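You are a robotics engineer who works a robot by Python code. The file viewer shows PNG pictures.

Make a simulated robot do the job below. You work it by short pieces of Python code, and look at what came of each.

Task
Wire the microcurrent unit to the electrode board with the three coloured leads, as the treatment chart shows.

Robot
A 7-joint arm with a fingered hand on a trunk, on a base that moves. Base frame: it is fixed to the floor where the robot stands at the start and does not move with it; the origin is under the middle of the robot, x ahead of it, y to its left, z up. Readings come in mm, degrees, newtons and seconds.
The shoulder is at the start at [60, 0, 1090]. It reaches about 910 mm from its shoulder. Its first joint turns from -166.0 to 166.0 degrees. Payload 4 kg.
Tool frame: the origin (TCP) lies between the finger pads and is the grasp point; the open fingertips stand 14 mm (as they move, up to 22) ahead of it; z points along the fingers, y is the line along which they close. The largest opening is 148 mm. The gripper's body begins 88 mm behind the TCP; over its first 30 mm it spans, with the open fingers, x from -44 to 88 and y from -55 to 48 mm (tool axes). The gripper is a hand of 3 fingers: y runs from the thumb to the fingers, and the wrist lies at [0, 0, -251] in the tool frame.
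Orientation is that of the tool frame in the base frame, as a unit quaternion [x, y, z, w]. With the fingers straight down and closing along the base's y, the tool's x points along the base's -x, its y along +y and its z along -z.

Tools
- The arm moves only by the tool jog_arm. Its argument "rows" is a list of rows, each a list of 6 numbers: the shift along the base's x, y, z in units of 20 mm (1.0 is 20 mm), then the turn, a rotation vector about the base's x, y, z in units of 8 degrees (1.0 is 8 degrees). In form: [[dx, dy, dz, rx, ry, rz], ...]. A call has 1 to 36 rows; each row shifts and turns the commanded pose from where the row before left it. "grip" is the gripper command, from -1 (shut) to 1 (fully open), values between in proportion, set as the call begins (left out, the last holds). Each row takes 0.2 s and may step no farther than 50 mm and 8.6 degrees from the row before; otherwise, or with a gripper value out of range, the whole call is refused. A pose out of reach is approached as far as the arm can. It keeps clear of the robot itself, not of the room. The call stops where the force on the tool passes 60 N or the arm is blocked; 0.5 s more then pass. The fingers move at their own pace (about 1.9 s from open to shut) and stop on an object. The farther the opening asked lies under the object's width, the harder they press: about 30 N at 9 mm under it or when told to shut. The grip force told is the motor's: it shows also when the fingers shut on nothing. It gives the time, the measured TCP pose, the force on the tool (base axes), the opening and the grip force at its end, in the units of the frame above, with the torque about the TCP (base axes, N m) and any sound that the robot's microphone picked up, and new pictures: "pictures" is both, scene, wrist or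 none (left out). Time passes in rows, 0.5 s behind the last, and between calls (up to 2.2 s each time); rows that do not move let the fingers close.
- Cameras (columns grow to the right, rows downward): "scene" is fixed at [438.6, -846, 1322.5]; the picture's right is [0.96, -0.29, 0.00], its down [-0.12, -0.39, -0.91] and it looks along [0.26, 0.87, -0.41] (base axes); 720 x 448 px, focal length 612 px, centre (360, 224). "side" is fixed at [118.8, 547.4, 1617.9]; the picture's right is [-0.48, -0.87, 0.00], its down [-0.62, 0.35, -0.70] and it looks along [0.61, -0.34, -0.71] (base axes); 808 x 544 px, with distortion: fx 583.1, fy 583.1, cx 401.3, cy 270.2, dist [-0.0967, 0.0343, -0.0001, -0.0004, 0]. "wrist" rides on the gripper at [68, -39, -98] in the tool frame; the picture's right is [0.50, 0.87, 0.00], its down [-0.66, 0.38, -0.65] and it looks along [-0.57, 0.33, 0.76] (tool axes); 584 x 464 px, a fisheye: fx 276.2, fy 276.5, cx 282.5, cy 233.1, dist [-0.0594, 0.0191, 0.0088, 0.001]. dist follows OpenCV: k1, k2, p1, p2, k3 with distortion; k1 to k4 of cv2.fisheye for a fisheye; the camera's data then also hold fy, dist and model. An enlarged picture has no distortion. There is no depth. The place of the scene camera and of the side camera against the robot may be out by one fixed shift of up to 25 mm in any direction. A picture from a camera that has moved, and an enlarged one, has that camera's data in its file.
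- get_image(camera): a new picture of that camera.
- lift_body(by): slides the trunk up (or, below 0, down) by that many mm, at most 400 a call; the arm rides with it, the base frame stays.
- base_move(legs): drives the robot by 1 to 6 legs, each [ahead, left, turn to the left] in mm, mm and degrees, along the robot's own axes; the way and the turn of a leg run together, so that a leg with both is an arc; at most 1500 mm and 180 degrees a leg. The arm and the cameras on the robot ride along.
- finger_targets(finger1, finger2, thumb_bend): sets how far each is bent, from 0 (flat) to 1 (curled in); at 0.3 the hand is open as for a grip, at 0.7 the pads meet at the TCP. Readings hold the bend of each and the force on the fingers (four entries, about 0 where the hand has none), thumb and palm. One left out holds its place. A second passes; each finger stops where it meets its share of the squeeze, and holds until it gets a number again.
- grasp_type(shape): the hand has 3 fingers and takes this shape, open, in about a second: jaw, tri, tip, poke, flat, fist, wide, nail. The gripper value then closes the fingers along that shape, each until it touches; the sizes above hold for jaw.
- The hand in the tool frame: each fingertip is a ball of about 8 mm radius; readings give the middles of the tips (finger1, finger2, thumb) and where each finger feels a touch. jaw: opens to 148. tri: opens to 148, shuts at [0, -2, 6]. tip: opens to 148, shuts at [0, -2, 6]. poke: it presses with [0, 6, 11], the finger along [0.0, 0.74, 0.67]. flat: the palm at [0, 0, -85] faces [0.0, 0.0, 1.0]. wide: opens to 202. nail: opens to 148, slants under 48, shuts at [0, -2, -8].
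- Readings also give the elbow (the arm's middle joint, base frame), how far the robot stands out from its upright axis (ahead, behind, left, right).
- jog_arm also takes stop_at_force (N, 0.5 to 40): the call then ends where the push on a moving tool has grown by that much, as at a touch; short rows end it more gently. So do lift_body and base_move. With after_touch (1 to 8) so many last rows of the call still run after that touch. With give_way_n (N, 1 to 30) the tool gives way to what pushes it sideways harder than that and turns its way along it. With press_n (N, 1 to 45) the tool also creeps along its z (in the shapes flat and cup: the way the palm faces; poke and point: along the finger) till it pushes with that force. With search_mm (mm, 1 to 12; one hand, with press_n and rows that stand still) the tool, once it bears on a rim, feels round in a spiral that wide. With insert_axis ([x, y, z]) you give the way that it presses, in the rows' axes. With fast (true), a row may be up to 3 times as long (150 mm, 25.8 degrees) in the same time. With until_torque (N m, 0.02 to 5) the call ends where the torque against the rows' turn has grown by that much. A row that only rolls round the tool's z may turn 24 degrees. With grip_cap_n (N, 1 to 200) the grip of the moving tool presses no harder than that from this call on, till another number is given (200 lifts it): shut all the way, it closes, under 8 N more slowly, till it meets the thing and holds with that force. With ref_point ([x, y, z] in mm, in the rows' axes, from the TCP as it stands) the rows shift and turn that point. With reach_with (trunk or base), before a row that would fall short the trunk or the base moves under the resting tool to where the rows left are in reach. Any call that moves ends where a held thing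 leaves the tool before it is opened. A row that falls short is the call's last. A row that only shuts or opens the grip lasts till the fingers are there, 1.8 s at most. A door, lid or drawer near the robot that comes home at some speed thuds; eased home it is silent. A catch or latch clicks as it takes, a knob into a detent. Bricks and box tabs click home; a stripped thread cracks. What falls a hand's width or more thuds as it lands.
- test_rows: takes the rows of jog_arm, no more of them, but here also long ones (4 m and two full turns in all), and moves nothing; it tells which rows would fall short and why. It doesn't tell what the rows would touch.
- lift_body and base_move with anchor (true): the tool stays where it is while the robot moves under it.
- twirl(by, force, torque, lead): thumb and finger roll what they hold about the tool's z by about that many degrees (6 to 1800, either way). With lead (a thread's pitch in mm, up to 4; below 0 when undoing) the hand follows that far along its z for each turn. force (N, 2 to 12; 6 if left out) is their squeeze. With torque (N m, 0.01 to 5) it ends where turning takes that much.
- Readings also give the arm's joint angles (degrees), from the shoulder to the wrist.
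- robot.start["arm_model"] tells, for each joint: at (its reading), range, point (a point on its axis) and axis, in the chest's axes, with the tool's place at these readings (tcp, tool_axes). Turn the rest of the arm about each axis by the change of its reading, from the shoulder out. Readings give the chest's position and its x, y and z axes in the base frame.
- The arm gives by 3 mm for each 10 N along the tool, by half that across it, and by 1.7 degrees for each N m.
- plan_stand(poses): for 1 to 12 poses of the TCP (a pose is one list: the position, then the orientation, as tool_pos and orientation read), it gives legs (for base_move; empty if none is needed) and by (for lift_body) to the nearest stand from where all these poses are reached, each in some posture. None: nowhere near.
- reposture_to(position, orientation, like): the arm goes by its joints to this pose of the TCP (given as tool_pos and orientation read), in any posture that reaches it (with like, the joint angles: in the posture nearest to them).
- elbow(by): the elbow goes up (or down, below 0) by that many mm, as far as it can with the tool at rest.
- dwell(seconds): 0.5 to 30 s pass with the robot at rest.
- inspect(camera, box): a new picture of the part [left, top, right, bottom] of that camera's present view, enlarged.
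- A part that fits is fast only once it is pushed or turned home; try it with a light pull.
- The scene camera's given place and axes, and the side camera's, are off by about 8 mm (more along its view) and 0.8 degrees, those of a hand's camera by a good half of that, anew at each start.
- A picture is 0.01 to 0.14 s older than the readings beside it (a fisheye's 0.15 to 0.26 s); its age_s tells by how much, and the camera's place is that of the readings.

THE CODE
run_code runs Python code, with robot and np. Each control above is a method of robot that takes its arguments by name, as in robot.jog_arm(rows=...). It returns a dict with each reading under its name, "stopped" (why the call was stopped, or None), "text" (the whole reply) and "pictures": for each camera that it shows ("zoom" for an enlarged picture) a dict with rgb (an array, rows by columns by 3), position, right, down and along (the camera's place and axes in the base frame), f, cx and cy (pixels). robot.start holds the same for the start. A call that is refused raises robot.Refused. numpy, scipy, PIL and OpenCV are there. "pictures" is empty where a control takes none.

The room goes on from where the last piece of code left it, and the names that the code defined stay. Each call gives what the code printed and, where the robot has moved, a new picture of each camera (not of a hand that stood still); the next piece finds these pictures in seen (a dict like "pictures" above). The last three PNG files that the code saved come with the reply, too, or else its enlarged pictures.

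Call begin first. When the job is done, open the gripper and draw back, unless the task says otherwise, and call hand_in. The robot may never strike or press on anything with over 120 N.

Request:
begin()

```text
The code runs in /workdir/runs/start0.
time: 0.0
tool_pos: [443.0, -31.3, 1108.1]
orientation: [0.0, 1.0, 0.0, 0.001]
contact_force: [1.1, -0.3, 0.4]
moment: [-0.01, 0.03, -0.02]
grip_width: 147.8
grip_force: 0.1
shape: jaw
bend: [0.3, 0.3, 0.3]
finger forces: [0.0, 0.0, 0.0, 0.1, 0.0, 0.0]
fingertips: [[71.3, 41.0, 6.2], [-71.7, 40.8, 5.8], [0.2, -82.6, 5.8]]
joint angles: [6.5, 4.7, 1.9, 102.9, -0.2, 72.3, -94.5]
elbow: [124.9, -7.1, 1425.2]
trunk travel left (down, up): [-525.0, 65.0]
robot x, y, heading: [2.9, 0.5, 0.1]
stands out: [525.0, 285.0, 336.0, 261.0]
chest position: [-0.3, 0.3, 1090.3]
chest axes: [[1.0, 0.0, 0.0], [0.0, 1.0, -0.0001], [0.0, 0.0001, 1.0]]
at 0 s; pictures: scene, wrist, side
```

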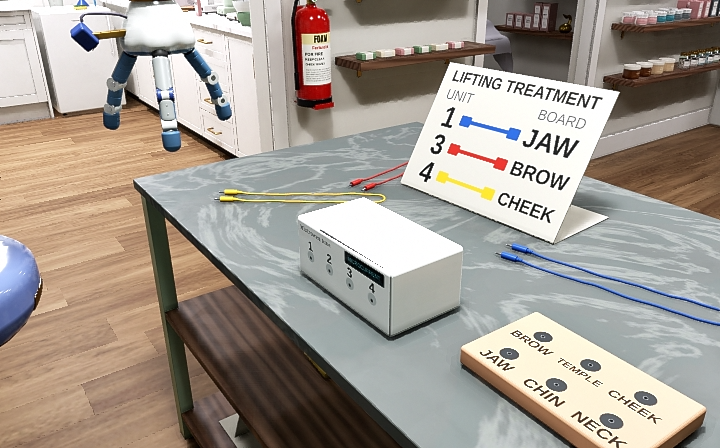

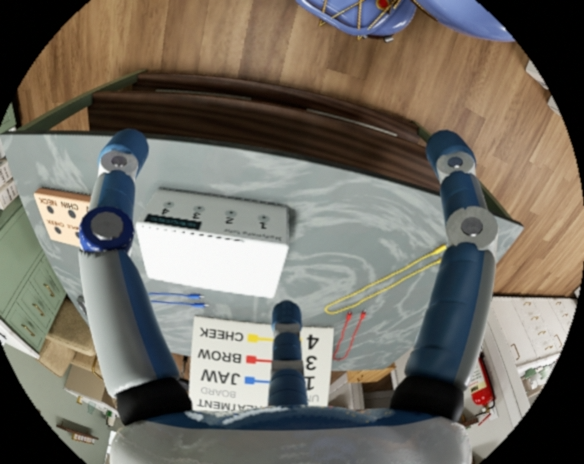

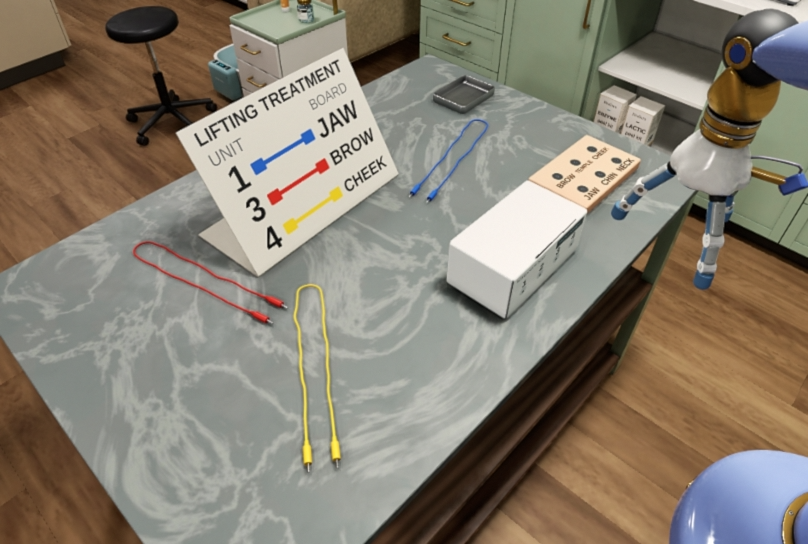

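```python
print(robot.start.keys())
print(robot.start["arm_model"])
for k,v in robot.start["pictures"].items():
    print(k, {a:b for a,b in v.items() if a!='rgb'}, v['rgb'].shape)
r=robot.inspect(camera="scene", box=[280,180,480,350])
r=robot.inspect(camera="scene", box=[450,290,720,448])
r=robot.inspect(camera="side", box=[240,270,380,480])
print(r.keys(), {a:b for a,b in r['pictures']['zoom'].items() if a!='rgb'})
```

```text
dict_keys(['stopped', 'text', 'time', 'tool_pos', 'orientation', 'contact_force', 'moment', 'grip_width', 'grip_force', 'shape', 'bend', 'finger forces', 'fingertips', 'joint angles', 'elbow', 'trunk travel left (down, up)', 'robot x, y, heading', 'stands out', 'chest position', 'chest axes', 'pictures', 'arm_model'])
{'at': [6.48, 4.72, 1.93, 102.95, -0.17, 72.33, -94.52], 'range': [[-164.0, 164.0], [-84.0, 118.0], [-147.0, 147.0], [2.0, 147.0], [-164.0, 164.0], [-115.0, 115.0], [-172.0, 172.0]], 'point': [[60.0, -0.1, -161.7], [60.0, -0.1, 0.2], [68.2, -1.0, 100.8], [123.7, -6.1, 332.7], [233.1, -14.8, 336.0], [442.0, -31.3, 269.3], [442.0, -31.3, 199.3]], 'axis': [[0.0, 0.0001, -1.0], [0.1129, 0.9936, 0.0001], [0.0817, -0.0093, 0.9966], [0.0796, 0.9968, 0.0028], [0.9499, -0.075, -0.3034], [0.0787, 0.9969, 0.0], [0.0001, 0.0, -1.0]], 'slides': [False, False, False, False, False, False, False], 'tcp': [442.0, -31.3, 18.6], 'tool_axes': [[-1.0, 0.0, -0.0001], [0.0, 1.0, 0.0], [0.0001, 0.0, -1.0]]}
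scene {'position': array([ 438.6, -846. , 1322.5]), 'right': array([ 0.9569, -0.2903,  0.    ]), 'down': array([-0.1194, -0.3937, -0.9115]), 'along': array([ 0.2646,  0.8722, -0.4114]), 'f': 611.6, 'cx': 360.0, 'cy': 224.0, 'age_s': 0.028} (448, 720, 3)
wrist {'position': array([ 374.9,  -69.9, 1204.4]), 'right': array([-0.5011,  0.8654,  0.0014]), 'down': array([0.6553, 0.3785, 0.6536]), 'along': array([ 0.5651,  0.3285, -0.7568]), 'f': 276.2, 'cx': 282.5, 'cy': 233.1, 'fy': 276.5, 'dist': array([-0.0594,  0.0191,  0.0088,  0.001 ]), 'model': 'fisheye', 'age_s': 0.19} (464, 584, 3)
side {'position': array([ 118.8,  547.4, 1617.9]), 'right': array([-0.4844, -0.8749,  0.    ]), 'down': array([-0.6235,  0.3452, -0.7015]), 'along': array([ 0.6137, -0.3398, -0.7126]), 'f': 583.1, 'cx': 401.3, 'cy': 270.2, 'fy': 583.1, 'dist': array([-0.0967,  0.0343, -0.0001, -0.0004,  0.    ]), 'model': 'radial', 'age_s': 0.022} (544, 808, 3)
dict_keys(['stopped', 'text', '2.55 times; it has an f, cx and cy of its own', 'pictures']) {'position': array([ 118.8,  547.4, 1617.9]), 'right': array([-0.4844, -0.8749,  0.    ]), 'down': array([-0.6235,  0.3452, -0.7015]), 'along': array([ 0.6137, -0.3398, -0.7126]), 'f': 1484.9, 'cx': 640.4, 'cy': 0.3, 'age_s': 0.022}
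at 0 s; pictures: 002_zoom.png, 003_zoom.png, 004_zoom.png
```

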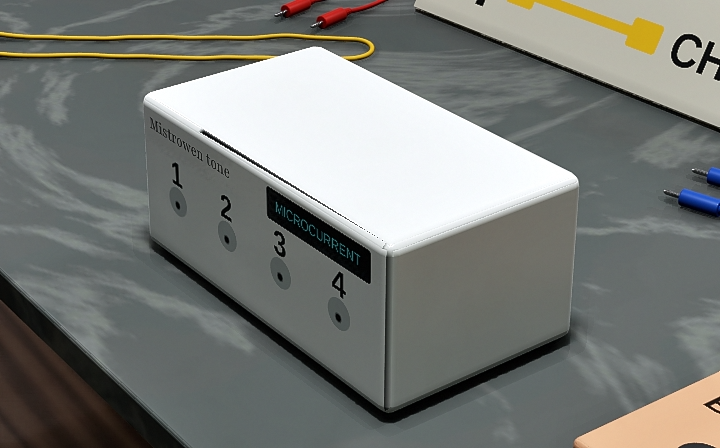

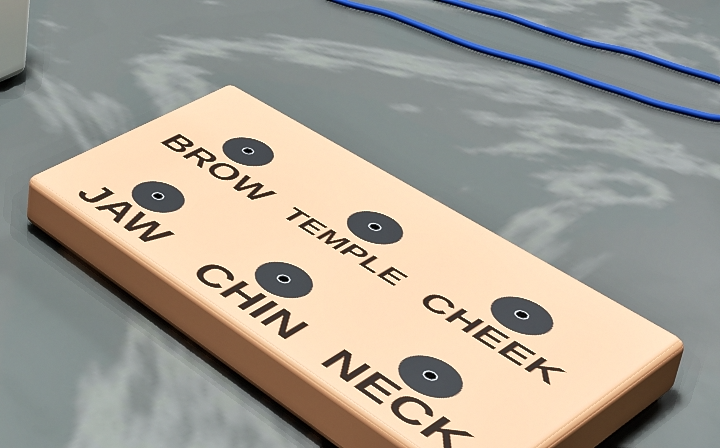

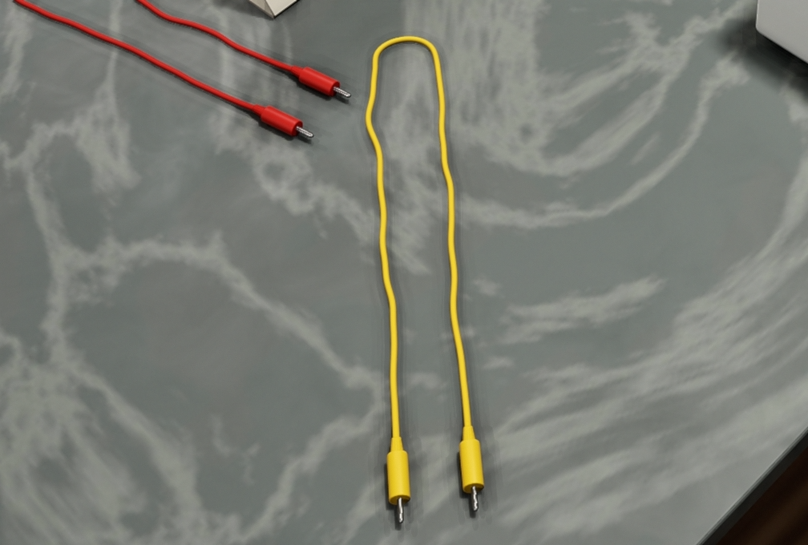

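```python
import cv2
from scipy.spatial.transform import Rotation as Rot
from PIL import Image
np.set_printoptions(precision=2, suppress=True, linewidth=150)
def ray(c,u,v):
    fx=c['f']; fy=c.get('fy',fx); K=np.array([[fx,0,c['cx']],[0,fy,c['cy']],[0,0,1.]])
    p=np.array([[[u,v]]],float)
    m=c.get('model')
    if m=='fisheye':
        x,y=cv2.fisheye.undistortPoints(p,K,np.array(c['dist'],float))[0,0]
    elif m=='radial':
        x,y=cv2.undistortPoints(p,K,np.array(c['dist'],float))[0,0]
    else:
        x,y=(u-c['cx'])/fx,(v-c['cy'])/fy
    d=x*np.array(c['right'])+y*np.array(c['down'])+np.array(c['along'])
    return np.array(c['position'],float), d/np.linalg.norm(d)
def proj(c,P):
    P=np.atleast_2d(P)-np.array(c['position'])
    Q=np.stack([P@c['right'],P@c['down'],P@c['along']],1)
    fx=c['f']; fy=c.get('fy',fx); K=np.array([[fx,0,c['cx']],[0,fy,c['cy']],[0,0,1.]])
    m=c.get('model')
    if m=='fisheye':
        return cv2.fisheye.projectPoints(Q[None],np.zeros(3),np.zeros(3),K,np.array(c['dist'],float))[0][0]
    d=np.array(c['dist'],float) if m=='radial' else np.zeros(5)
    return cv2.projectPoints(Q,np.zeros(3),np.zeros(3),K,d)[0][:,0]
def tri(rays):
    A=np.zeros((3,3));b=np.zeros(3)
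    for o,d in rays:
        M=np.eye(3)-np.outer(d,d);A+=M;b+=M@o
    P=np.linalg.solve(A,b)
    return P,np.array([np.linalg.norm(np.cross(P-o,d)) for o,d in rays])
def onz(c,u,v,z):
    o,d=ray(c,u,v); return o+d*(z-o[2])/d[2]
S0=robot.start['pictures']
Z={}
def zoom(cam,box,name=None):
    r=robot.inspect(camera=cam,box=[int(b) for b in box]); z=r['pictures']['zoom']
    if name: Z[name]=z
    return z
zoom('side',[430,120,650,330],'side_unit')
zoom('side',[510,120,650,220],'side_board')
zoom('side',[390,100,510,215],'side_blue')
sc,sd=S0['scene'],S0['side']
for n,a,b in [('yel1',(222,192),(308,470)),('yel2',(218,198),(337,467)),('red1',(350,184),(272,324)),('red2',(360,189),(287,308)),('blue1',(507,246),(409,198)),('blue2',(497,254),(427,202)),('brow',(542,337),(557,176)),('jaw',(509,354),(582,188)),('cheek',(645,398),(592,149))]:
    print(n,tri([ray(sc,*a),ray(sd,*b)]))
```

```text
yel1 (array([515.43, 482.1 , 818.81]), array([0.78, 0.78]))
yel2 (array([501.49, 443.27, 819.53]), array([1.28, 1.28]))
red1 (array([800.4 , 432.01, 822.94]), array([2.29, 2.29]))
red2 (array([816.23, 395.68, 824.82]), array([1.28, 1.28]))
blue1 (array([992.28,  44.64, 820.29]), array([0.44, 0.44]))
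blue2 (array([958.16,  18.83, 822.09]), array([0.36, 0.36]))
brow (array([ 869.28, -264.  ,  849.57]), array([0.44, 0.44]))
jaw (array([ 808.8 , -284.22,  849.36]), array([0.7, 0.7]))
cheek (array([ 913.02, -407.4 ,  851.32]), array([0.59, 0.59]))
at 0 s; pictures: 005_zoom.png, 006_zoom.png, 007_zoom.png
```

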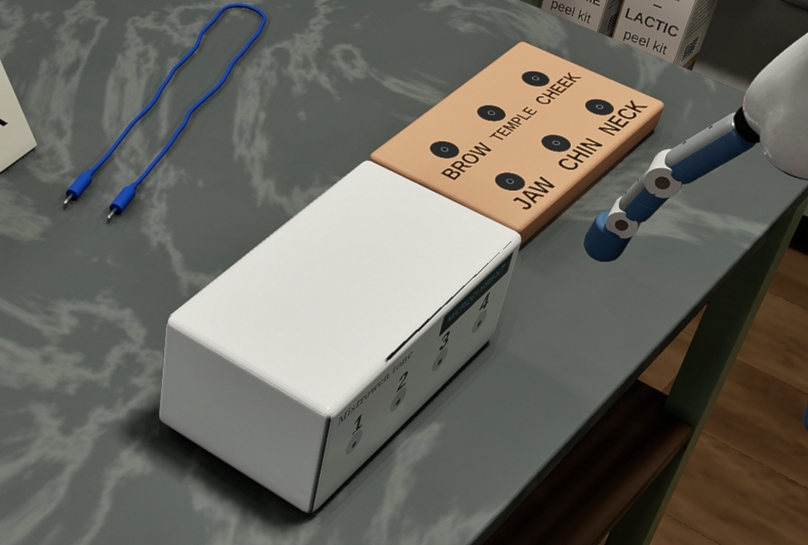

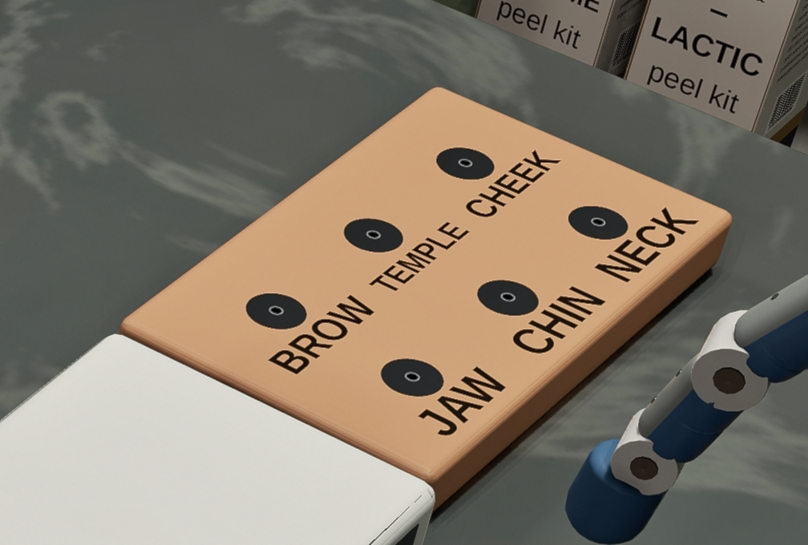

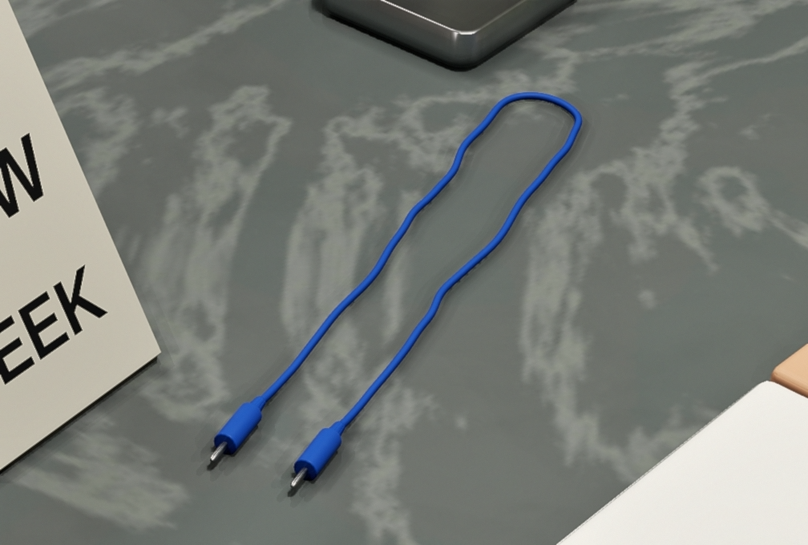

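```python
zu=zoom('scene',[280,180,480,350],'scene_unit')
su=Z['side_unit']
pts={}
for n,a,b in [('s1',(177.5,205),(353,444)),('s2',(226,239),(397,402)),('s3',(280,277),(439,362)),('s4',(338,317.5),(479,323)),('topFL',(145,97),(328,417)),('topFR',(387,248),(520,238)),('topBL',(316,46),(167,318)),('topBR',(578,178),(368,161))]:
    P,e=tri([ray(zu,*a),ray(su,*b)]);pts[n]=P;print(n,P,e)
zt=815
for n,p in [('tblFL_scene',(133,181)),('tblF_scene',(407,447)),('tblBL',(420,122)),('chartFL',(401,183)),('chartFR',(554,243)),('chartBR',(608,217))]:
    print(n,onz(sc,*p,zt))
for n,p in [('tblF',(365,543)),('tblFR',(700,190)),('tblBR',(428,55)),('tblL',(143,543)),('tblBL',(0,275)),('chartFL',(258,275)),('chartFR',(398,173)),('chartBL',(198,235)),('yelloop',(310,285)),('redloop',(140,243)),('blueloop',(479,120)),('unitbotFL',(506,319))]:
    print(n,onz(sd,*p,zt))
print('chart top',tri([ray(sc,451,62),ray(sd,177,132)]),tri([ray(sc,620,92),ray(sd,345,48)]))
# top-down ortho picture
def ortho(c,x0,x1,y0,y1,z,res=1.0):
    xs=np.arange(x1,x0,-res); ys=np.arange(y1,y0,-res)
    X,Y=np.meshgrid(xs,ys,indexing='ij')
    P=np.stack([X.ravel(),Y.ravel(),np.full(X.size,z)],1)
    Q=P-np.array(c['position']); x=Q@c['right'];y=Q@c['down'];w=Q@c['along']
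    a=x/w;b=y/w;r2=a*a+b*b;m=c.get('model')
    if m=='radial':
        d=c['dist'];k=1+d[0]*r2+d[1]*r2**2+d[4]*r2**3;a,b=a*k+2*d[2]*a*b+d[3]*(r2+2*a*a),b*k+d[2]*(r2+2*b*b)+2*d[3]*a*b
    elif m=='fisheye':
        d=c['dist'];r=np.hypot(x,y);t=np.arctan2(r,w);td=t*(1+d[0]*t**2+d[1]*t**4+d[2]*t**6+d[3]*t**8);a=x/r*td;b=y/r*td
    u=(a*c['f']+c['cx']).reshape(X.shape).astype(np.float32);v=(b*c.get('fy',c['f'])+c['cy']).reshape(X.shape).astype(np.float32)
    return cv2.remap(c['rgb'],u,v,cv2.INTER_LINEAR)
im=ortho(sd,350,1400,-700,800,817,1.5).copy()
for x in range(400,1400,100):
    r=int((1400-x)/1.5);cv2.line(im,(0,r),(im.shape[1],r),(255,255,255),1);cv2.putText(im,str(x),(0,r-2),0,0.4,(255,0,255),1)
for y in range(-700,800,100):
    c=int((800-y)/1.5);cv2.line(im,(c,0),(c,im.shape[0]),(255,255,255),1);cv2.putText(im,str(y),(c+2,12),0,0.4,(255,0,255),1)
Image.fromarray(im).save('map.png')
```

```text
s1 [619.66  25.65 862.3 ] [0.69 0.69]
s2 [637.17 -26.3  862.59] [0.4 0.4]
s3 [655.12 -78.95 862.48] [0.03 0.03]
s4 [ 672.77 -131.51  863.32] [0.02 0.02]
topFL [609.21  64.86 919.78] [0.09 0.09]
topFR [ 686.91 -166.29  921.97] [0.57 0.57]
topBL [735.21 108.51 923.59] [1.3 1.3]
topBR [ 813.78 -124.71  923.83] [0.38 0.38]
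tblFL_scene [318.54 626.36 815.  ]
tblF_scene [ 639.62 -364.03  815.  ]
tblBL [1178.94  933.26  815.  ]
chartFL [926.48 427.67 815.  ]
chartFR [1090.03   40.26  815.  ]
chartBR [1266.34  114.65  815.  ]
tblF [384.39 455.94 815.  ]
tblFR [ 703.61 -563.37  815.  ]
tblBR [1588.6  -361.07  815.  ]
tblL [525.6 722.5 815. ]
tblBL [1186.31  871.66  815.  ]
chartFL [932.68 412.46 815.  ]
chartFR [1090.67   18.02  815.  ]
chartBL [1104.91  484.67  815.  ]
yelloop [859.49 334.46 815.  ]
redloop [1140.55  598.42  815.  ]
blueloop [1194.28 -280.57  815.  ]
unitbotFL [612.04  59.84 815.  ]
chart top (array([1056.57,  468.47, 1083.49]), array([0.43, 0.43])) (array([1211.08,   78.15, 1084.08]), array([0.54, 0.54]))
at 0 s; pictures: map.png
```

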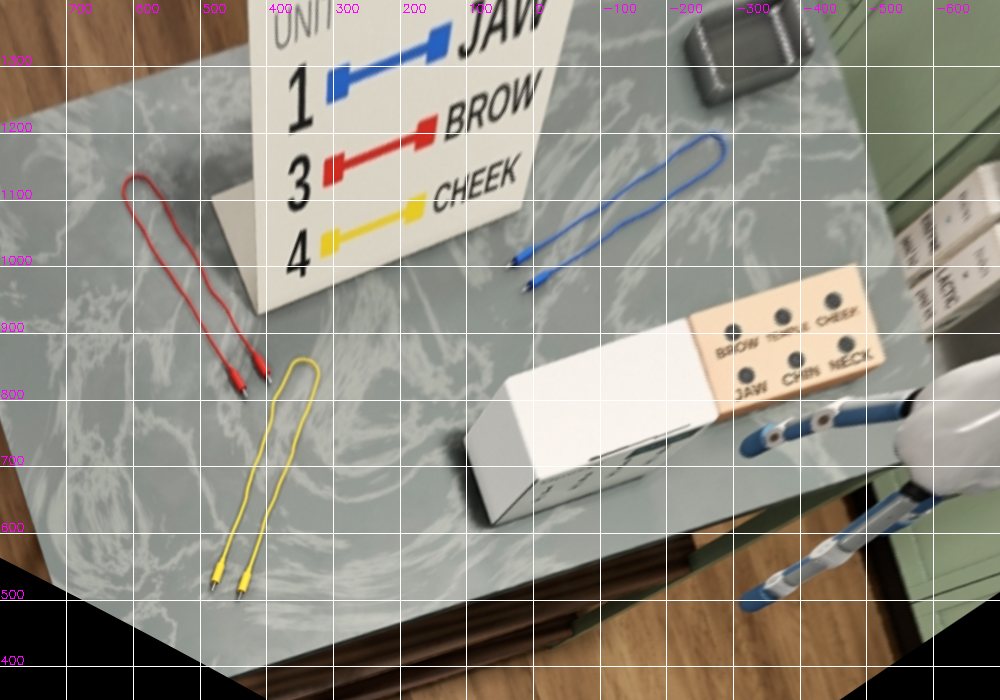

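```python
def st(r,full=False):
    print('t',r.get('time'),'pos',np.array(r['tool_pos']),'F',np.array(r['contact_force']),'M',np.array(r['moment']),'w',r['grip_width'],'gf',r['grip_force'],'stopped',r['stopped'])
    if full: print('  bend',r['bend'],'ff',r['finger forces'],'tips',r['fingertips'],'q',r['joint angles'])
ims=[]
for sh in ['jaw','tip','nail']:
    r=robot.grasp_type(shape=sh); print(sh); 
    for g in [-0.4,-0.7,-0.85,-1]:
        r=robot.jog_arm(rows=[[0]*6],grip=g); print(g,r['grip_width'],r['bend'],r['fingertips'])
        if g in(-0.7,):
            ims.append(zoom('scene',[70,20,250,170])['rgb'])
    ims.append(zoom('scene',[70,20,250,170])['rgb'])
print(r['text'])
print([i.shape for i in ims])
Image.fromarray(np.vstack([np.hstack(ims[0::2]),np.hstack(ims[1::2])])).save('shapes.png')
```

```text
jaw
-0.4 44.0 [0.59, 0.59, 0.57] [[23.5, 14.1, 6.7], [-24.2, 14.1, 6.9], [0.5, -30.7, 5.6]]
-0.7 21.3 [0.65, 0.65, 0.64] [[15.0, 8.2, 5.7], [-14.7, 7.7, 4.4], [-0.4, -17.9, 5.1]]
-0.85 13.1 [0.69, 0.69, 0.66] [[10.1, 6.5, 4.9], [-9.8, 6.6, 5.1], [0.0, -12.7, 3.9]]
-1 0.0 [0.71, 0.71, 0.7] [[4.9, 3.0, 6.0], [-5.3, 3.0, 5.2], [0.5, -4.7, 5.7]]
tip
-0.4 44.0 [0.59, 0.59, 0.58] [[24.2, 14.4, 4.8], [-25.7, 13.9, 5.4], [0.7, -29.4, 6.2]]
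-0.7 19.5 [0.67, 0.67, 0.65] [[13.6, 7.1, 5.4], [-13.2, 6.8, 5.1], [-0.4, -17.0, 4.9]]
-0.85 12.8 [0.69, 0.69, 0.66] [[9.9, 5.0, 4.4], [-9.6, 5.5, 4.2], [-0.4, -12.0, 4.1]]
-1 0.0 [0.7, 0.7, 0.7] [[5.8, 3.1, 5.7], [-5.7, 3.0, 6.6], [-0.2, -6.6, 5.5]]
nail
-0.4 46.5 [0.62, 0.62, 0.51] [[25.5, 14.4, -7.3], [-27.0, 15.3, -8.4], [-0.3, -30.7, -6.8]]
-0.7 22.5 [0.71, 0.71, 0.57] [[15.1, 8.9, -9.0], [-13.7, 7.5, -9.7], [0.1, -18.8, -8.9]]
-0.85 10.6 [0.72, 0.72, 0.61] [[11.6, 6.6, -7.5], [-11.6, 7.1, -8.5], [0.5, -13.1, -8.4]]
-1 0.1 [0.75, 0.75, 0.64] [[5.6, 3.7, -7.8], [-6.1, 3.8, -8.0], [-0.2, -5.5, -9.1]]
time: 20.6
tool_pos: [443.0, -31.3, 1108.1]
orientation: [0.0, 1.0, 0.0, 0.001]
contact_force: [0.5, 0.4, 0.4]
mean force: [-0.24, 0.01, 0.07]
moment: [-0.04, 0.01, 0.0]
grip_width: 0.1
grip_force: 30.5
shape: nail
bend: [0.75, 0.75, 0.64]
finger forces: [0.1, 0.0, 0.0, 0.1, 0.1, 0.0]
fingertips: [[5.6, 3.7, -7.8], [-6.1, 3.8, -8.0], [-0.2, -5.5, -9.1]]
joint angles: [6.5, 4.7, 1.9, 102.9, -0.2, 72.3, -94.5]
elbow: [124.9, -7.1, 1425.2]
joints allow a turn about the tool's z of: [270.0, -80.0]
trunk travel left (down, up): [-525.0, 65.0]
robot x, y, heading: [2.9, 0.5, 0.1]
stands out: [500.0, 285.0, 336.0, 261.0]
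chest position: [-0.3, 0.3, 1090.3]
chest axes: [[1.0, 0.0, 0.0], [0.0, 1.0, -0.0001], [0.0, 0.0001, 1.0]]
[(448, 720, 3), (448, 720, 3), (448, 720, 3), (448, 720, 3), (448, 720, 3), (448, 720, 3)]
at 21 s; pictures: scene, wrist, side
```

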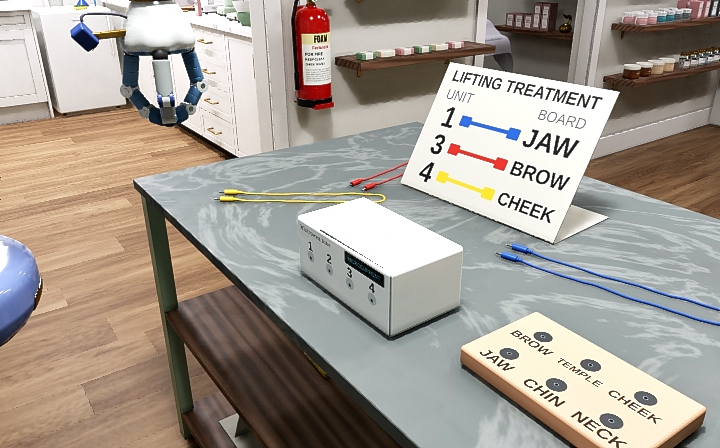

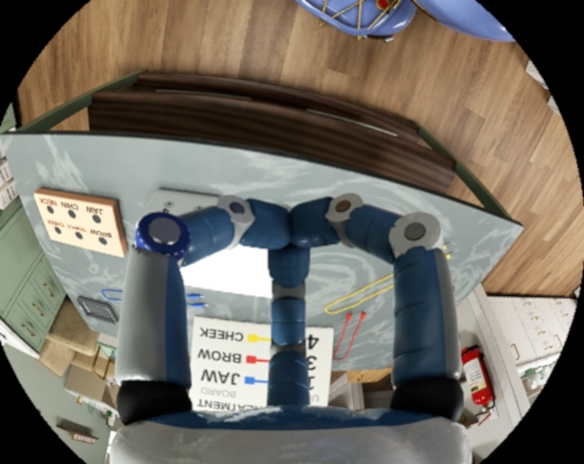

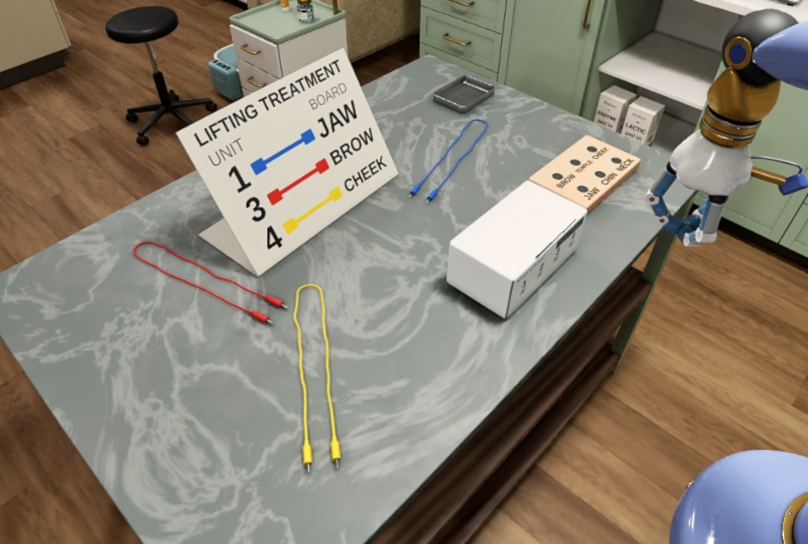

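View /workdir/runs/start0/shapes.png

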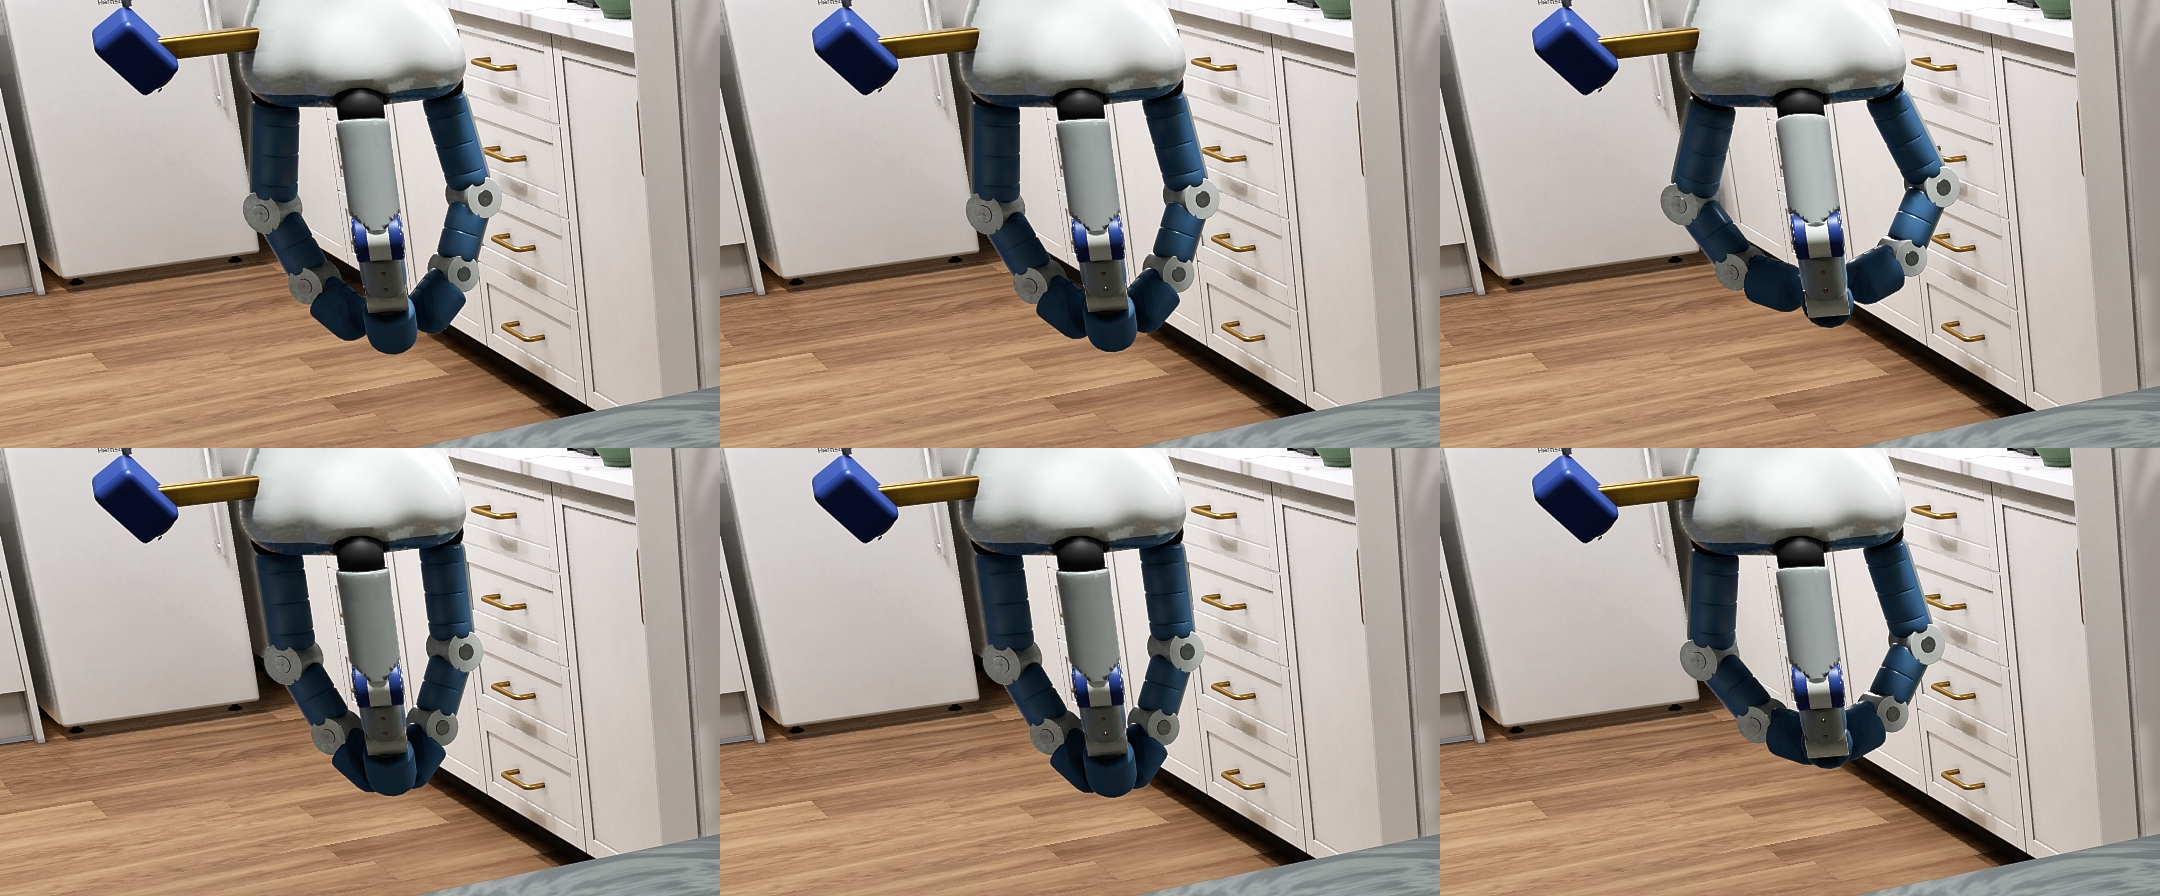

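```python
last=r
def pose(r=None):
    r=r or last
    return np.array(r['tool_pos'],float),Rot.from_quat(r['orientation'])
def jog(rows,**k):
    global last
    last=robot.jog_arm(rows=[[float(x) for x in row] for row in rows],**k); return last
def mkrows(dp,dR=None,step=30,astep=7,nmin=1):
    rv=np.degrees(dR.as_rotvec()) if dR is not None else np.zeros(3)
    n=int(max(nmin,np.ceil(np.linalg.norm(dp)/step),np.ceil(np.linalg.norm(rv)/astep)))
    return [list(np.array(dp)/n/20)+list(rv/n/8)]*n
def goto(p=None,R=None,step=30,astep=7,test=False,**k):
    p0,R0=pose()
    dp=np.zeros(3) if p is None else np.array(p,float)-p0
    dR=None if R is None else R*R0.inv()
    rows=mkrows(dp,dR,step,astep)
    if test:
        t=robot.test_rows(rows=[[float(x) for x in row] for row in mkrows(dp,dR,60,15)]); print(t['text']); return t
    for i in range(0,len(rows),36):
        r=jog(rows[i:i+36],**k)
        if r['stopped']: break
    return r
def rel(dp,step=20,**k):
    return jog(mkrows(np.array(dp,float),None,step),**k)
def Rzy(z,y):
    z=np.array(z,float);z/=np.linalg.norm(z);y=np.array(y,float);y=y-z*(y@z);y/=np.linalg.norm(y)
    return Rot.from_matrix(np.stack([np.cross(y,z),y,z],1))
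def dirv(yaw,pitch=0):
    a,b=np.radians([yaw,pitch]);return np.array([np.cos(a)*np.cos(b),np.sin(a)*np.cos(b),-np.sin(b)])
U=dirv(18);V=dirv(108);UP=np.array([0,0,1.])
def uv(P): P=np.array(P); return np.array([P@U,P@V,P[2]])
def W(u,v,z): return u*U+v*V+z*UP
last=robot.grasp_type(shape='jaw')
p0,R0=pose()
r=goto(R=Rot.from_euler('z',-120,degrees=True)*R0,pictures='wrist');st(r,True)
a=r['pictures']['wrist']['rgb']
r=goto(R=Rot.from_euler('z',-200,degrees=True)*R0,pictures='wrist');st(r,True)
b=r['pictures']['wrist']['rgb']
Image.fromarray(np.hstack([a,b])).save('look.png')
```

```text
t 25.6 pos [ 443.4  -30.6 1107.1] F [-0.4 -0.1 -0.6] M [0.   0.02 0.01] w 147.3 gf 0.1 stopped None
  bend [0.3, 0.3, 0.3] ff [0.0, 0.0, 0.1, 0.0, 0.0, 0.0] tips [[70.1, 40.7, 5.3], [-71.1, 41.0, 5.5], [0.3, -81.4, 6.2]] q [1.3, 5.0, -3.5, 102.7, 0.3, 72.6, 25.3]
t 28.4 pos [ 441.8  -31.6 1109. ] F [-0.9  0.2  0. ] M [-0.01 -0.03  0.02] w 147.3 gf 0.1 stopped None
  bend [0.3, 0.3, 0.3] ff [0.0, 0.0, 0.0, 0.0, 0.0, 0.0] tips [[70.1, 40.7, 5.3], [-71.1, 41.0, 5.5], [0.3, -81.4, 6.2]] q [-2.0, 4.9, -7.1, 102.6, 0.6, 72.7, 104.8]
at 28 s; pictures: scene, wrist, side, look.png
```

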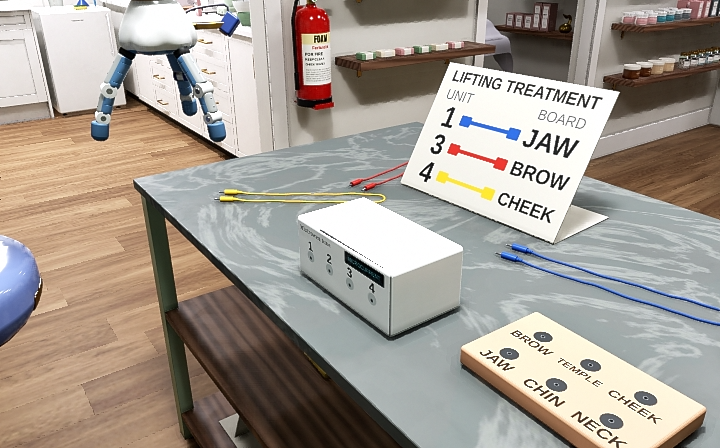

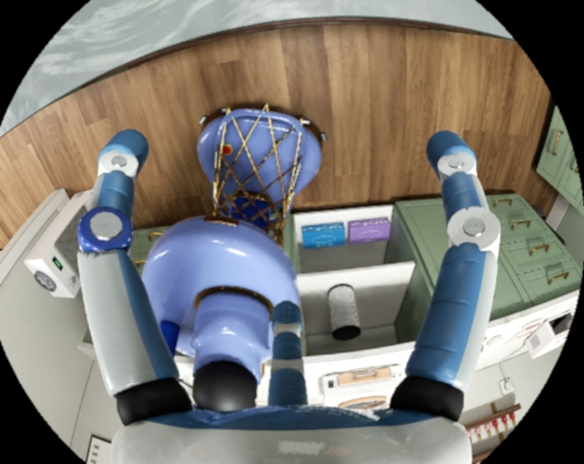

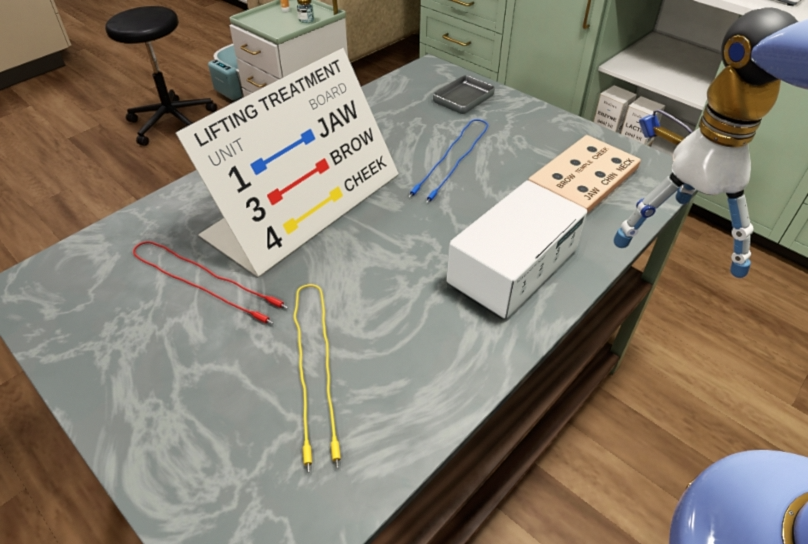

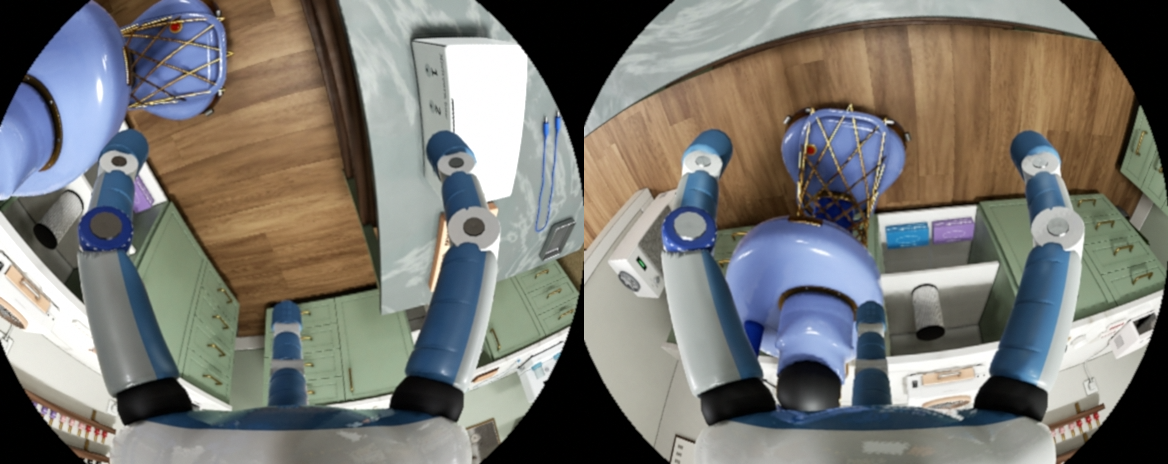

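```python
def grid(im,x0,x1,y0,y1,res,stp=200):
    im=im.copy()
    for x in range(int(np.ceil(x0/stp)*stp),int(x1),stp):
        r=int((x1-x)/res);cv2.line(im,(0,r),(im.shape[1],r),(255,255,255),1);cv2.putText(im,str(x),(0,r-2),0,0.4,(255,0,255),1)
    for y in range(int(np.ceil(y0/stp)*stp),int(y1),stp):
        c=int((y1-y)/res);cv2.line(im,(c,0),(c,im.shape[0]),(255,255,255),1);cv2.putText(im,str(y),(c+2,12),0,0.4,(255,0,255),1)
    return im
w=seen['wrist']
A=grid(ortho(w,-900,900,-1400,1200,0,3),-900,900,-1400,1200,3)
Image.fromarray(A).save('floor.png')
for p in [(300,208),(390,200),(505,192),(200,135),(325,135),(265,105),(150,228)]:
    print(p,uv(onz(w,*p,0)), uv(onz(w,*p,150)))
for p in [(385,335),(355,520),(400,528)]: pass
print(uv(onz(sc,185,440,0)), uv(onz(sd,612,372,0)))
```

```text
(300, 208) [-380.66 -148.29    0.  ] [-272.33 -151.86  150.  ]
(390, 200) [-386.67 -656.35    0.  ] [-277.59 -596.69  150.  ]
(505, 192) [ -391.19 -1564.16     0.  ] [ -281.54 -1391.53   150.  ]
(200, 135) [117.23 270.28   0.  ] [163.61 214.63 150.  ]
(325, 135) [  22.38 -308.8     0.  ] [  80.56 -292.39  150.  ]
(265, 105) [203.22 -58.11   0.  ] [238.89 -72.9  150.  ]
(150, 228) [-386.82  784.19    0.  ] [-277.72  664.59  150.  ]
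[522.47 488.47   0.  ] [ 521.94 -812.96    0.  ]
at 28 s; pictures: floor.png
```

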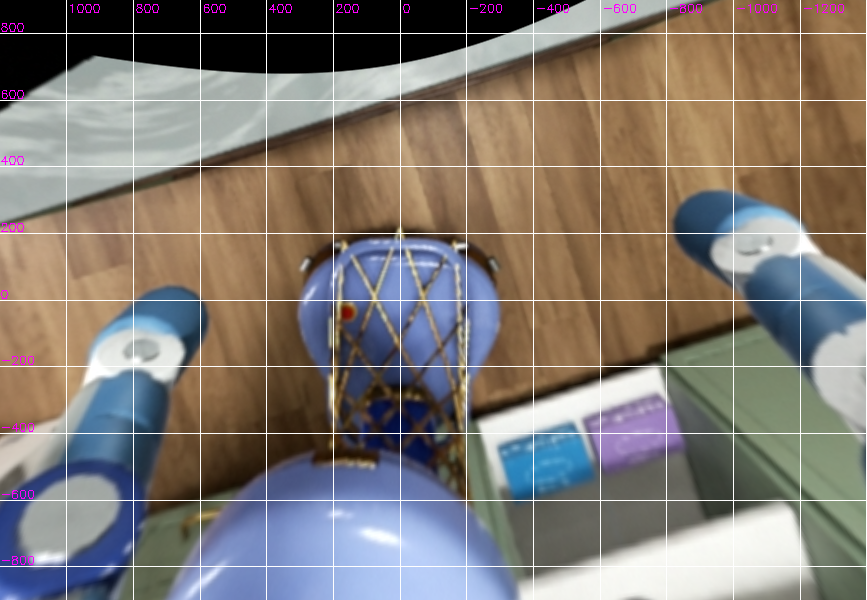

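```python
AM=robot.start['arm_model']
q_at=np.array(AM['at']);QR=np.array(AM['range']);JP=np.array(AM['point']);JA=np.array(AM['axis']);JA/=np.linalg.norm(JA,axis=1)[:,None]
T0p=np.array(AM['tcp']);T0R=Rot.from_matrix(np.array(AM['tool_axes']).T).as_matrix()
def rod(a,t):
    K=np.array([[0,-a[2],a[1]],[a[2],0,-a[0]],[-a[1],a[0],0]]);return np.eye(3)+np.sin(t)*K+(1-np.cos(t))*K@K
def fk(q,ch=None):
    R=np.eye(3);t=np.zeros(3)
    if ch is not None: R=ch[1].copy();t=ch[0].copy()
    P=[];A=[]
    for i in range(7):
        P.append(R@JP[i]+t);A.append(R@JA[i])
        Ri=rod(JA[i],np.radians(q[i]-q_at[i]));t=R@(JP[i]-Ri@JP[i])+t;R=R@Ri
    return R@T0p+t,R@T0R,np.array(P),np.array(A)
def chest(r=None):
    r=r or last; return np.array(r['chest position'],float),np.array(r['chest axes'],float).T
def chest_at(u,v,z=1090,hd=18): return W(u,v,z),Rot.from_euler('z',hd,degrees=True).as_matrix()
def ik(p,R,q0,ch,it=80,null=0.0):
    q=np.array(q0,float);Rm=R.as_matrix();mid=QR.mean(1);half=(QR[:,1]-QR[:,0])/2
    for k in range(it):
        pp,RR,P,A=fk(q,ch)
        e=np.r_[(p-pp)/300,Rot.from_matrix(Rm@RR.T).as_rotvec()]
        J=np.vstack([np.cross(A,pp-P).T/300,A.T])
        Ji=J.T@np.linalg.inv(J@J.T+1e-3*np.eye(6));dq=Ji@e
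        if null and k<it-15: dq+=(np.eye(7)-Ji@J)@(-null*((q-mid)/half)**5)
        m=np.abs(dq).max()
        if m>0.3: dq*=0.3/m
        q=np.clip(q+np.degrees(dq),QR[:,0],QR[:,1])
        if not null and np.linalg.norm(e)<1e-4: break
    return q,np.linalg.norm(e)
def margin(q): return np.minimum(q-QR[:,0],QR[:,1]-q).min()
def iks(p,R,ch,n=24,show=6):
    rs=np.random.RandomState(0);out=[]
    for i in range(n):
        q0=QR[:,0]+rs.rand(7)*(QR[:,1]-QR[:,0]);q0[0]*=0.4;q0[1]=rs.uniform(0,70);q0[2]*=0.5
        q,e=ik(p,R,q0,ch,null=0.3)
        if e<3e-3 and all(np.abs(q-o).max()>25 for o in out): out.append(q)
    out.sort(key=lambda q:-margin(q))
    for q in out[:show]: print('  ',q.round(0),'margin',margin(q).round(0),'elbow uv',uv(fk(q,ch)[2][3]).round(0))
    return out
pp,RR,_,_=fk(last['joint angles'],chest());print(pp,last['tool_pos'],np.degrees((Rot.from_matrix(RR)*pose()[1].inv()).magnitude()))
r=goto(R=Rot.from_euler('z',-100,degrees=True)*R0)
r=goto(R=Rot.from_euler('z',-30,degrees=True)*R0)
last=robot.base_move(legs=[[95,31,0],[0,0,18],[60,-350,0]]);st(last,True);print(last['robot x, y, heading'],uv(chest()[0]),last['stands out'])
```

```text
[ 442.08  -31.14 1109.87] [441.8, -31.6, 1109.0] 0.15737182435778943
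t 38.5 pos [ 686.3 -170.6 1108.8] F [-0.1 -0.1  0.8] M [-0.02 -0.02 -0.01] w 147.3 gf 0.0 stopped None
  bend [0.3, 0.3, 0.3] ff [0.0, 0.1, 0.0, 0.0, 0.0, 0.0] tips [[70.1, 40.7, 5.3], [-71.1, 41.0, 5.5], [0.3, -81.4, 6.2]] q [4.8, 4.8, 0.3, 102.7, -0.2, 72.5, -64.0]
[253.7, -282.2, 18.4] [ 157.56 -346.76 1089.9 ] [534.0, 351.0, 336.0, 284.0]
at 39 s; pictures: scene, wrist, side
```

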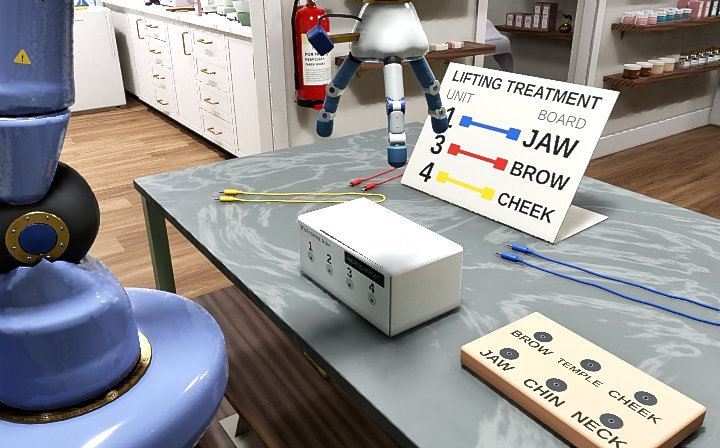

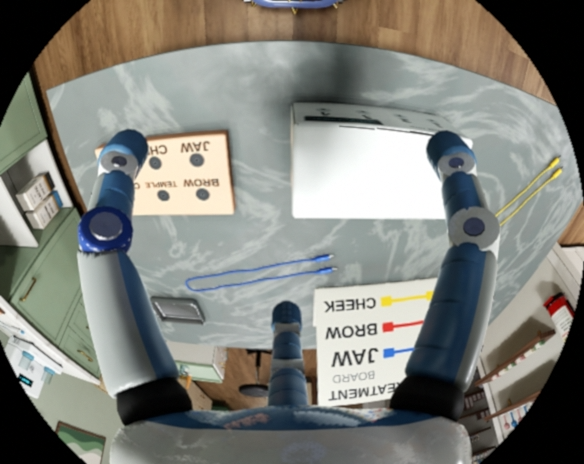

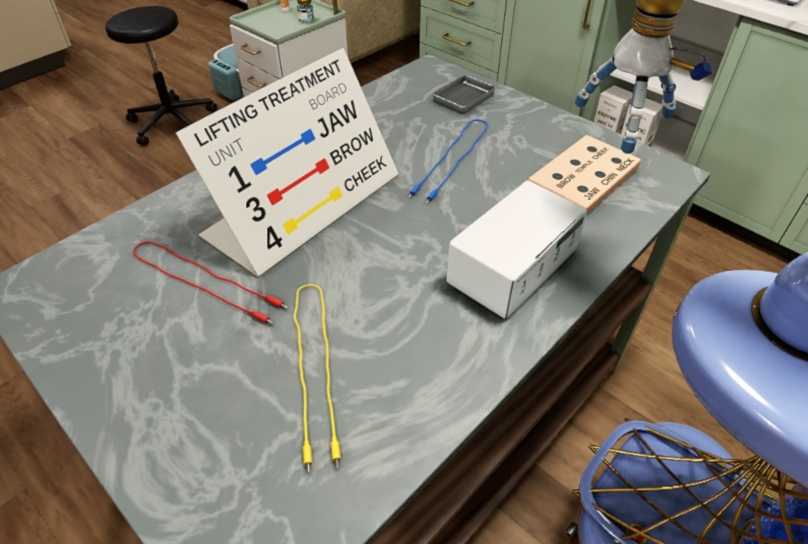

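```python
def remap_pts(c,P,shape):
    Q=P-np.array(c['position']); x=Q@c['right'];y=Q@c['down'];w=Q@c['along']
    a=x/w;b=y/w;r2=a*a+b*b;m=c.get('model')
    if m=='radial':
        d=c['dist'];k=1+d[0]*r2+d[1]*r2**2+d[4]*r2**3;a,b=a*k+2*d[2]*a*b+d[3]*(r2+2*a*a),b*k+d[2]*(r2+2*b*b)+2*d[3]*a*b
    elif m=='fisheye':
        d=c['dist'];r=np.hypot(x,y);t=np.arctan2(r,w);td=t*(1+d[0]*t**2+d[1]*t**4+d[2]*t**6+d[3]*t**8);a=x/r*td;b=y/r*td
    u=(a*c['f']+c['cx']).reshape(shape).astype(np.float32);v=(b*c.get('fy',c['f'])+c['cy']).reshape(shape).astype(np.float32)
    return cv2.remap(c['rgb'],u,v,cv2.INTER_LINEAR)
def patch(c,P,e1,e2,h=25,res=0.2):
    n=int(h/res);s=np.arange(-n,n+1)*res
    A,B=np.meshgrid(s,s)
    return remap_pts(c,P+A.reshape(-1,1)*e1+B.reshape(-1,1)*e2,A.shape)
def zoom_at(cam,P,half,name=None):
    base=robot.get_image(camera=cam)['pictures'][cam] if cam=='wrist' else S0[cam]
    px=proj(base,P); c=px.mean(0) if len(px)>1 else px[0]
    H,Wd=base['rgb'].shape[:2]
    hx=half;hy=half*H/Wd
    if len(px)>1:
        ext=(px.max(0)-px.min(0))/2;c=(px.max(0)+px.min(0))/2;hx=ext[0]+half;hy=ext[1]+half
    box=[max(0,c[0]-hx),max(0,c[1]-hy),min(Wd,c[0]+hx),min(H,c[1]+hy)]
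    return zoom(cam,box,name)
B={'jaw':np.array([808.8,-284.2,850]),'brow':np.array([869.3,-264,850]),'cheek':np.array([913,-407.4,850])}
B['temple']=(B['brow']+B['cheek'])/2;B['neck']=B['jaw']+B['cheek']-B['brow'];B['chin']=(B['jaw']+B['neck'])/2
BP=np.array(list(B.values()));bc=BP.mean(0)
views=[]
def Rdown(yawy,tilt=0,tyaw=18):
    # tool y along yawy, fingers down, then leaned by tilt toward tyaw
    R=Rzy([0,0,-1],dirv(yawy));return Rot.from_rotvec(-np.radians(tilt)*dirv(tyaw+90))*R
def snap(P,half=25):
    z=zoom_at('wrist',P,half);views.append(dict(z=z,r={k:v for k,v in last.items() if k!='pictures'}));return z
for (du,dv,zz,yw,tl) in [(-60,0,1010,78,0),(-30,0,960,78,0),(-20,20,960,18,0),(-20,40,980,-42,0),(0,20,980,-102,0),(-40,20,990,-42,25),(-60,0,990,48,20)]:
    r=goto(W(*(uv(bc)+[du,dv,0]))*[1,1,0]+[0,0,zz],Rdown(yw,tl));st(r);print(r['joint angles'])
    robot.dwell(seconds=0.5)
    snap(BP)
Image.fromarray(np.vstack([np.hstack([v['z']['rgb'] for v in views[:3]]),np.hstack([v['z']['rgb'] for v in views[3:6]])])).save('v.png')
```

```text
t 40.8 pos [ 805.6 -363.7 1010.2] F [-0.8 -0.5 -0.3] M [-0.01 -0.01  0.01] w 147.3 gf 0.1 stopped None
[25.0, 29.1, -7.3, 86.6, 3.8, 64.7, -92.7]
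t 42.1 pos [ 831.8 -354.2  958.5] F [ 0.5 -0.2 -0.2] M [-0.03  0.01  0.  ] w 147.3 gf 0.1 stopped None
[24.2, 36.5, -6.5, 83.6, 4.2, 60.3, -91.1]
t 44.8 pos [ 834.7 -334.3  962.7] F [-0.5  0.  -0.4] M [ 0.02 -0.03  0.01] w 147.3 gf 0.1 stopped None
[14.1, 37.2, -18.6, 83.5, 12.9, 61.3, -35.1]
t 47.4 pos [ 829.8 -312.1  977.8] F [-0.3  0.6  0.4] M [-0.01  0.02  0.02] w 147.3 gf 0.1 stopped None
[2.2, 37.5, -33.2, 84.5, 21.7, 64.8, 21.2]
t 50.1 pos [ 855.5 -327.7  979.7] F [ 0.2  0.2 -1. ] M [ 0.02  0.02 -0.01] w 147.3 gf 0.0 stopped None
[-0.6, 45.1, -44.2, 76.5, 31.6, 70.8, 75.0]
t 53.0 pos [ 815.1 -336.7  989.9] F [-0.3 -0.3 -0.4] M [ 0.    0.02 -0.03] w 147.3 gf 0.1 stopped None
[12.1, 20.4, -25.4, 111.3, 40.9, 35.2, -5.1]
t 56.6 pos [ 804.3 -363.6  989.5] F [0.3 0.4 0. ] M [ 0.02 -0.02 -0.05] w 147.3 gf 0.1 stopped None
[27.4, 20.4, -10.4, 107.3, 24.5, 38.7, -83.4]
at 57 s; pictures: scene, wrist, side, v.png
```

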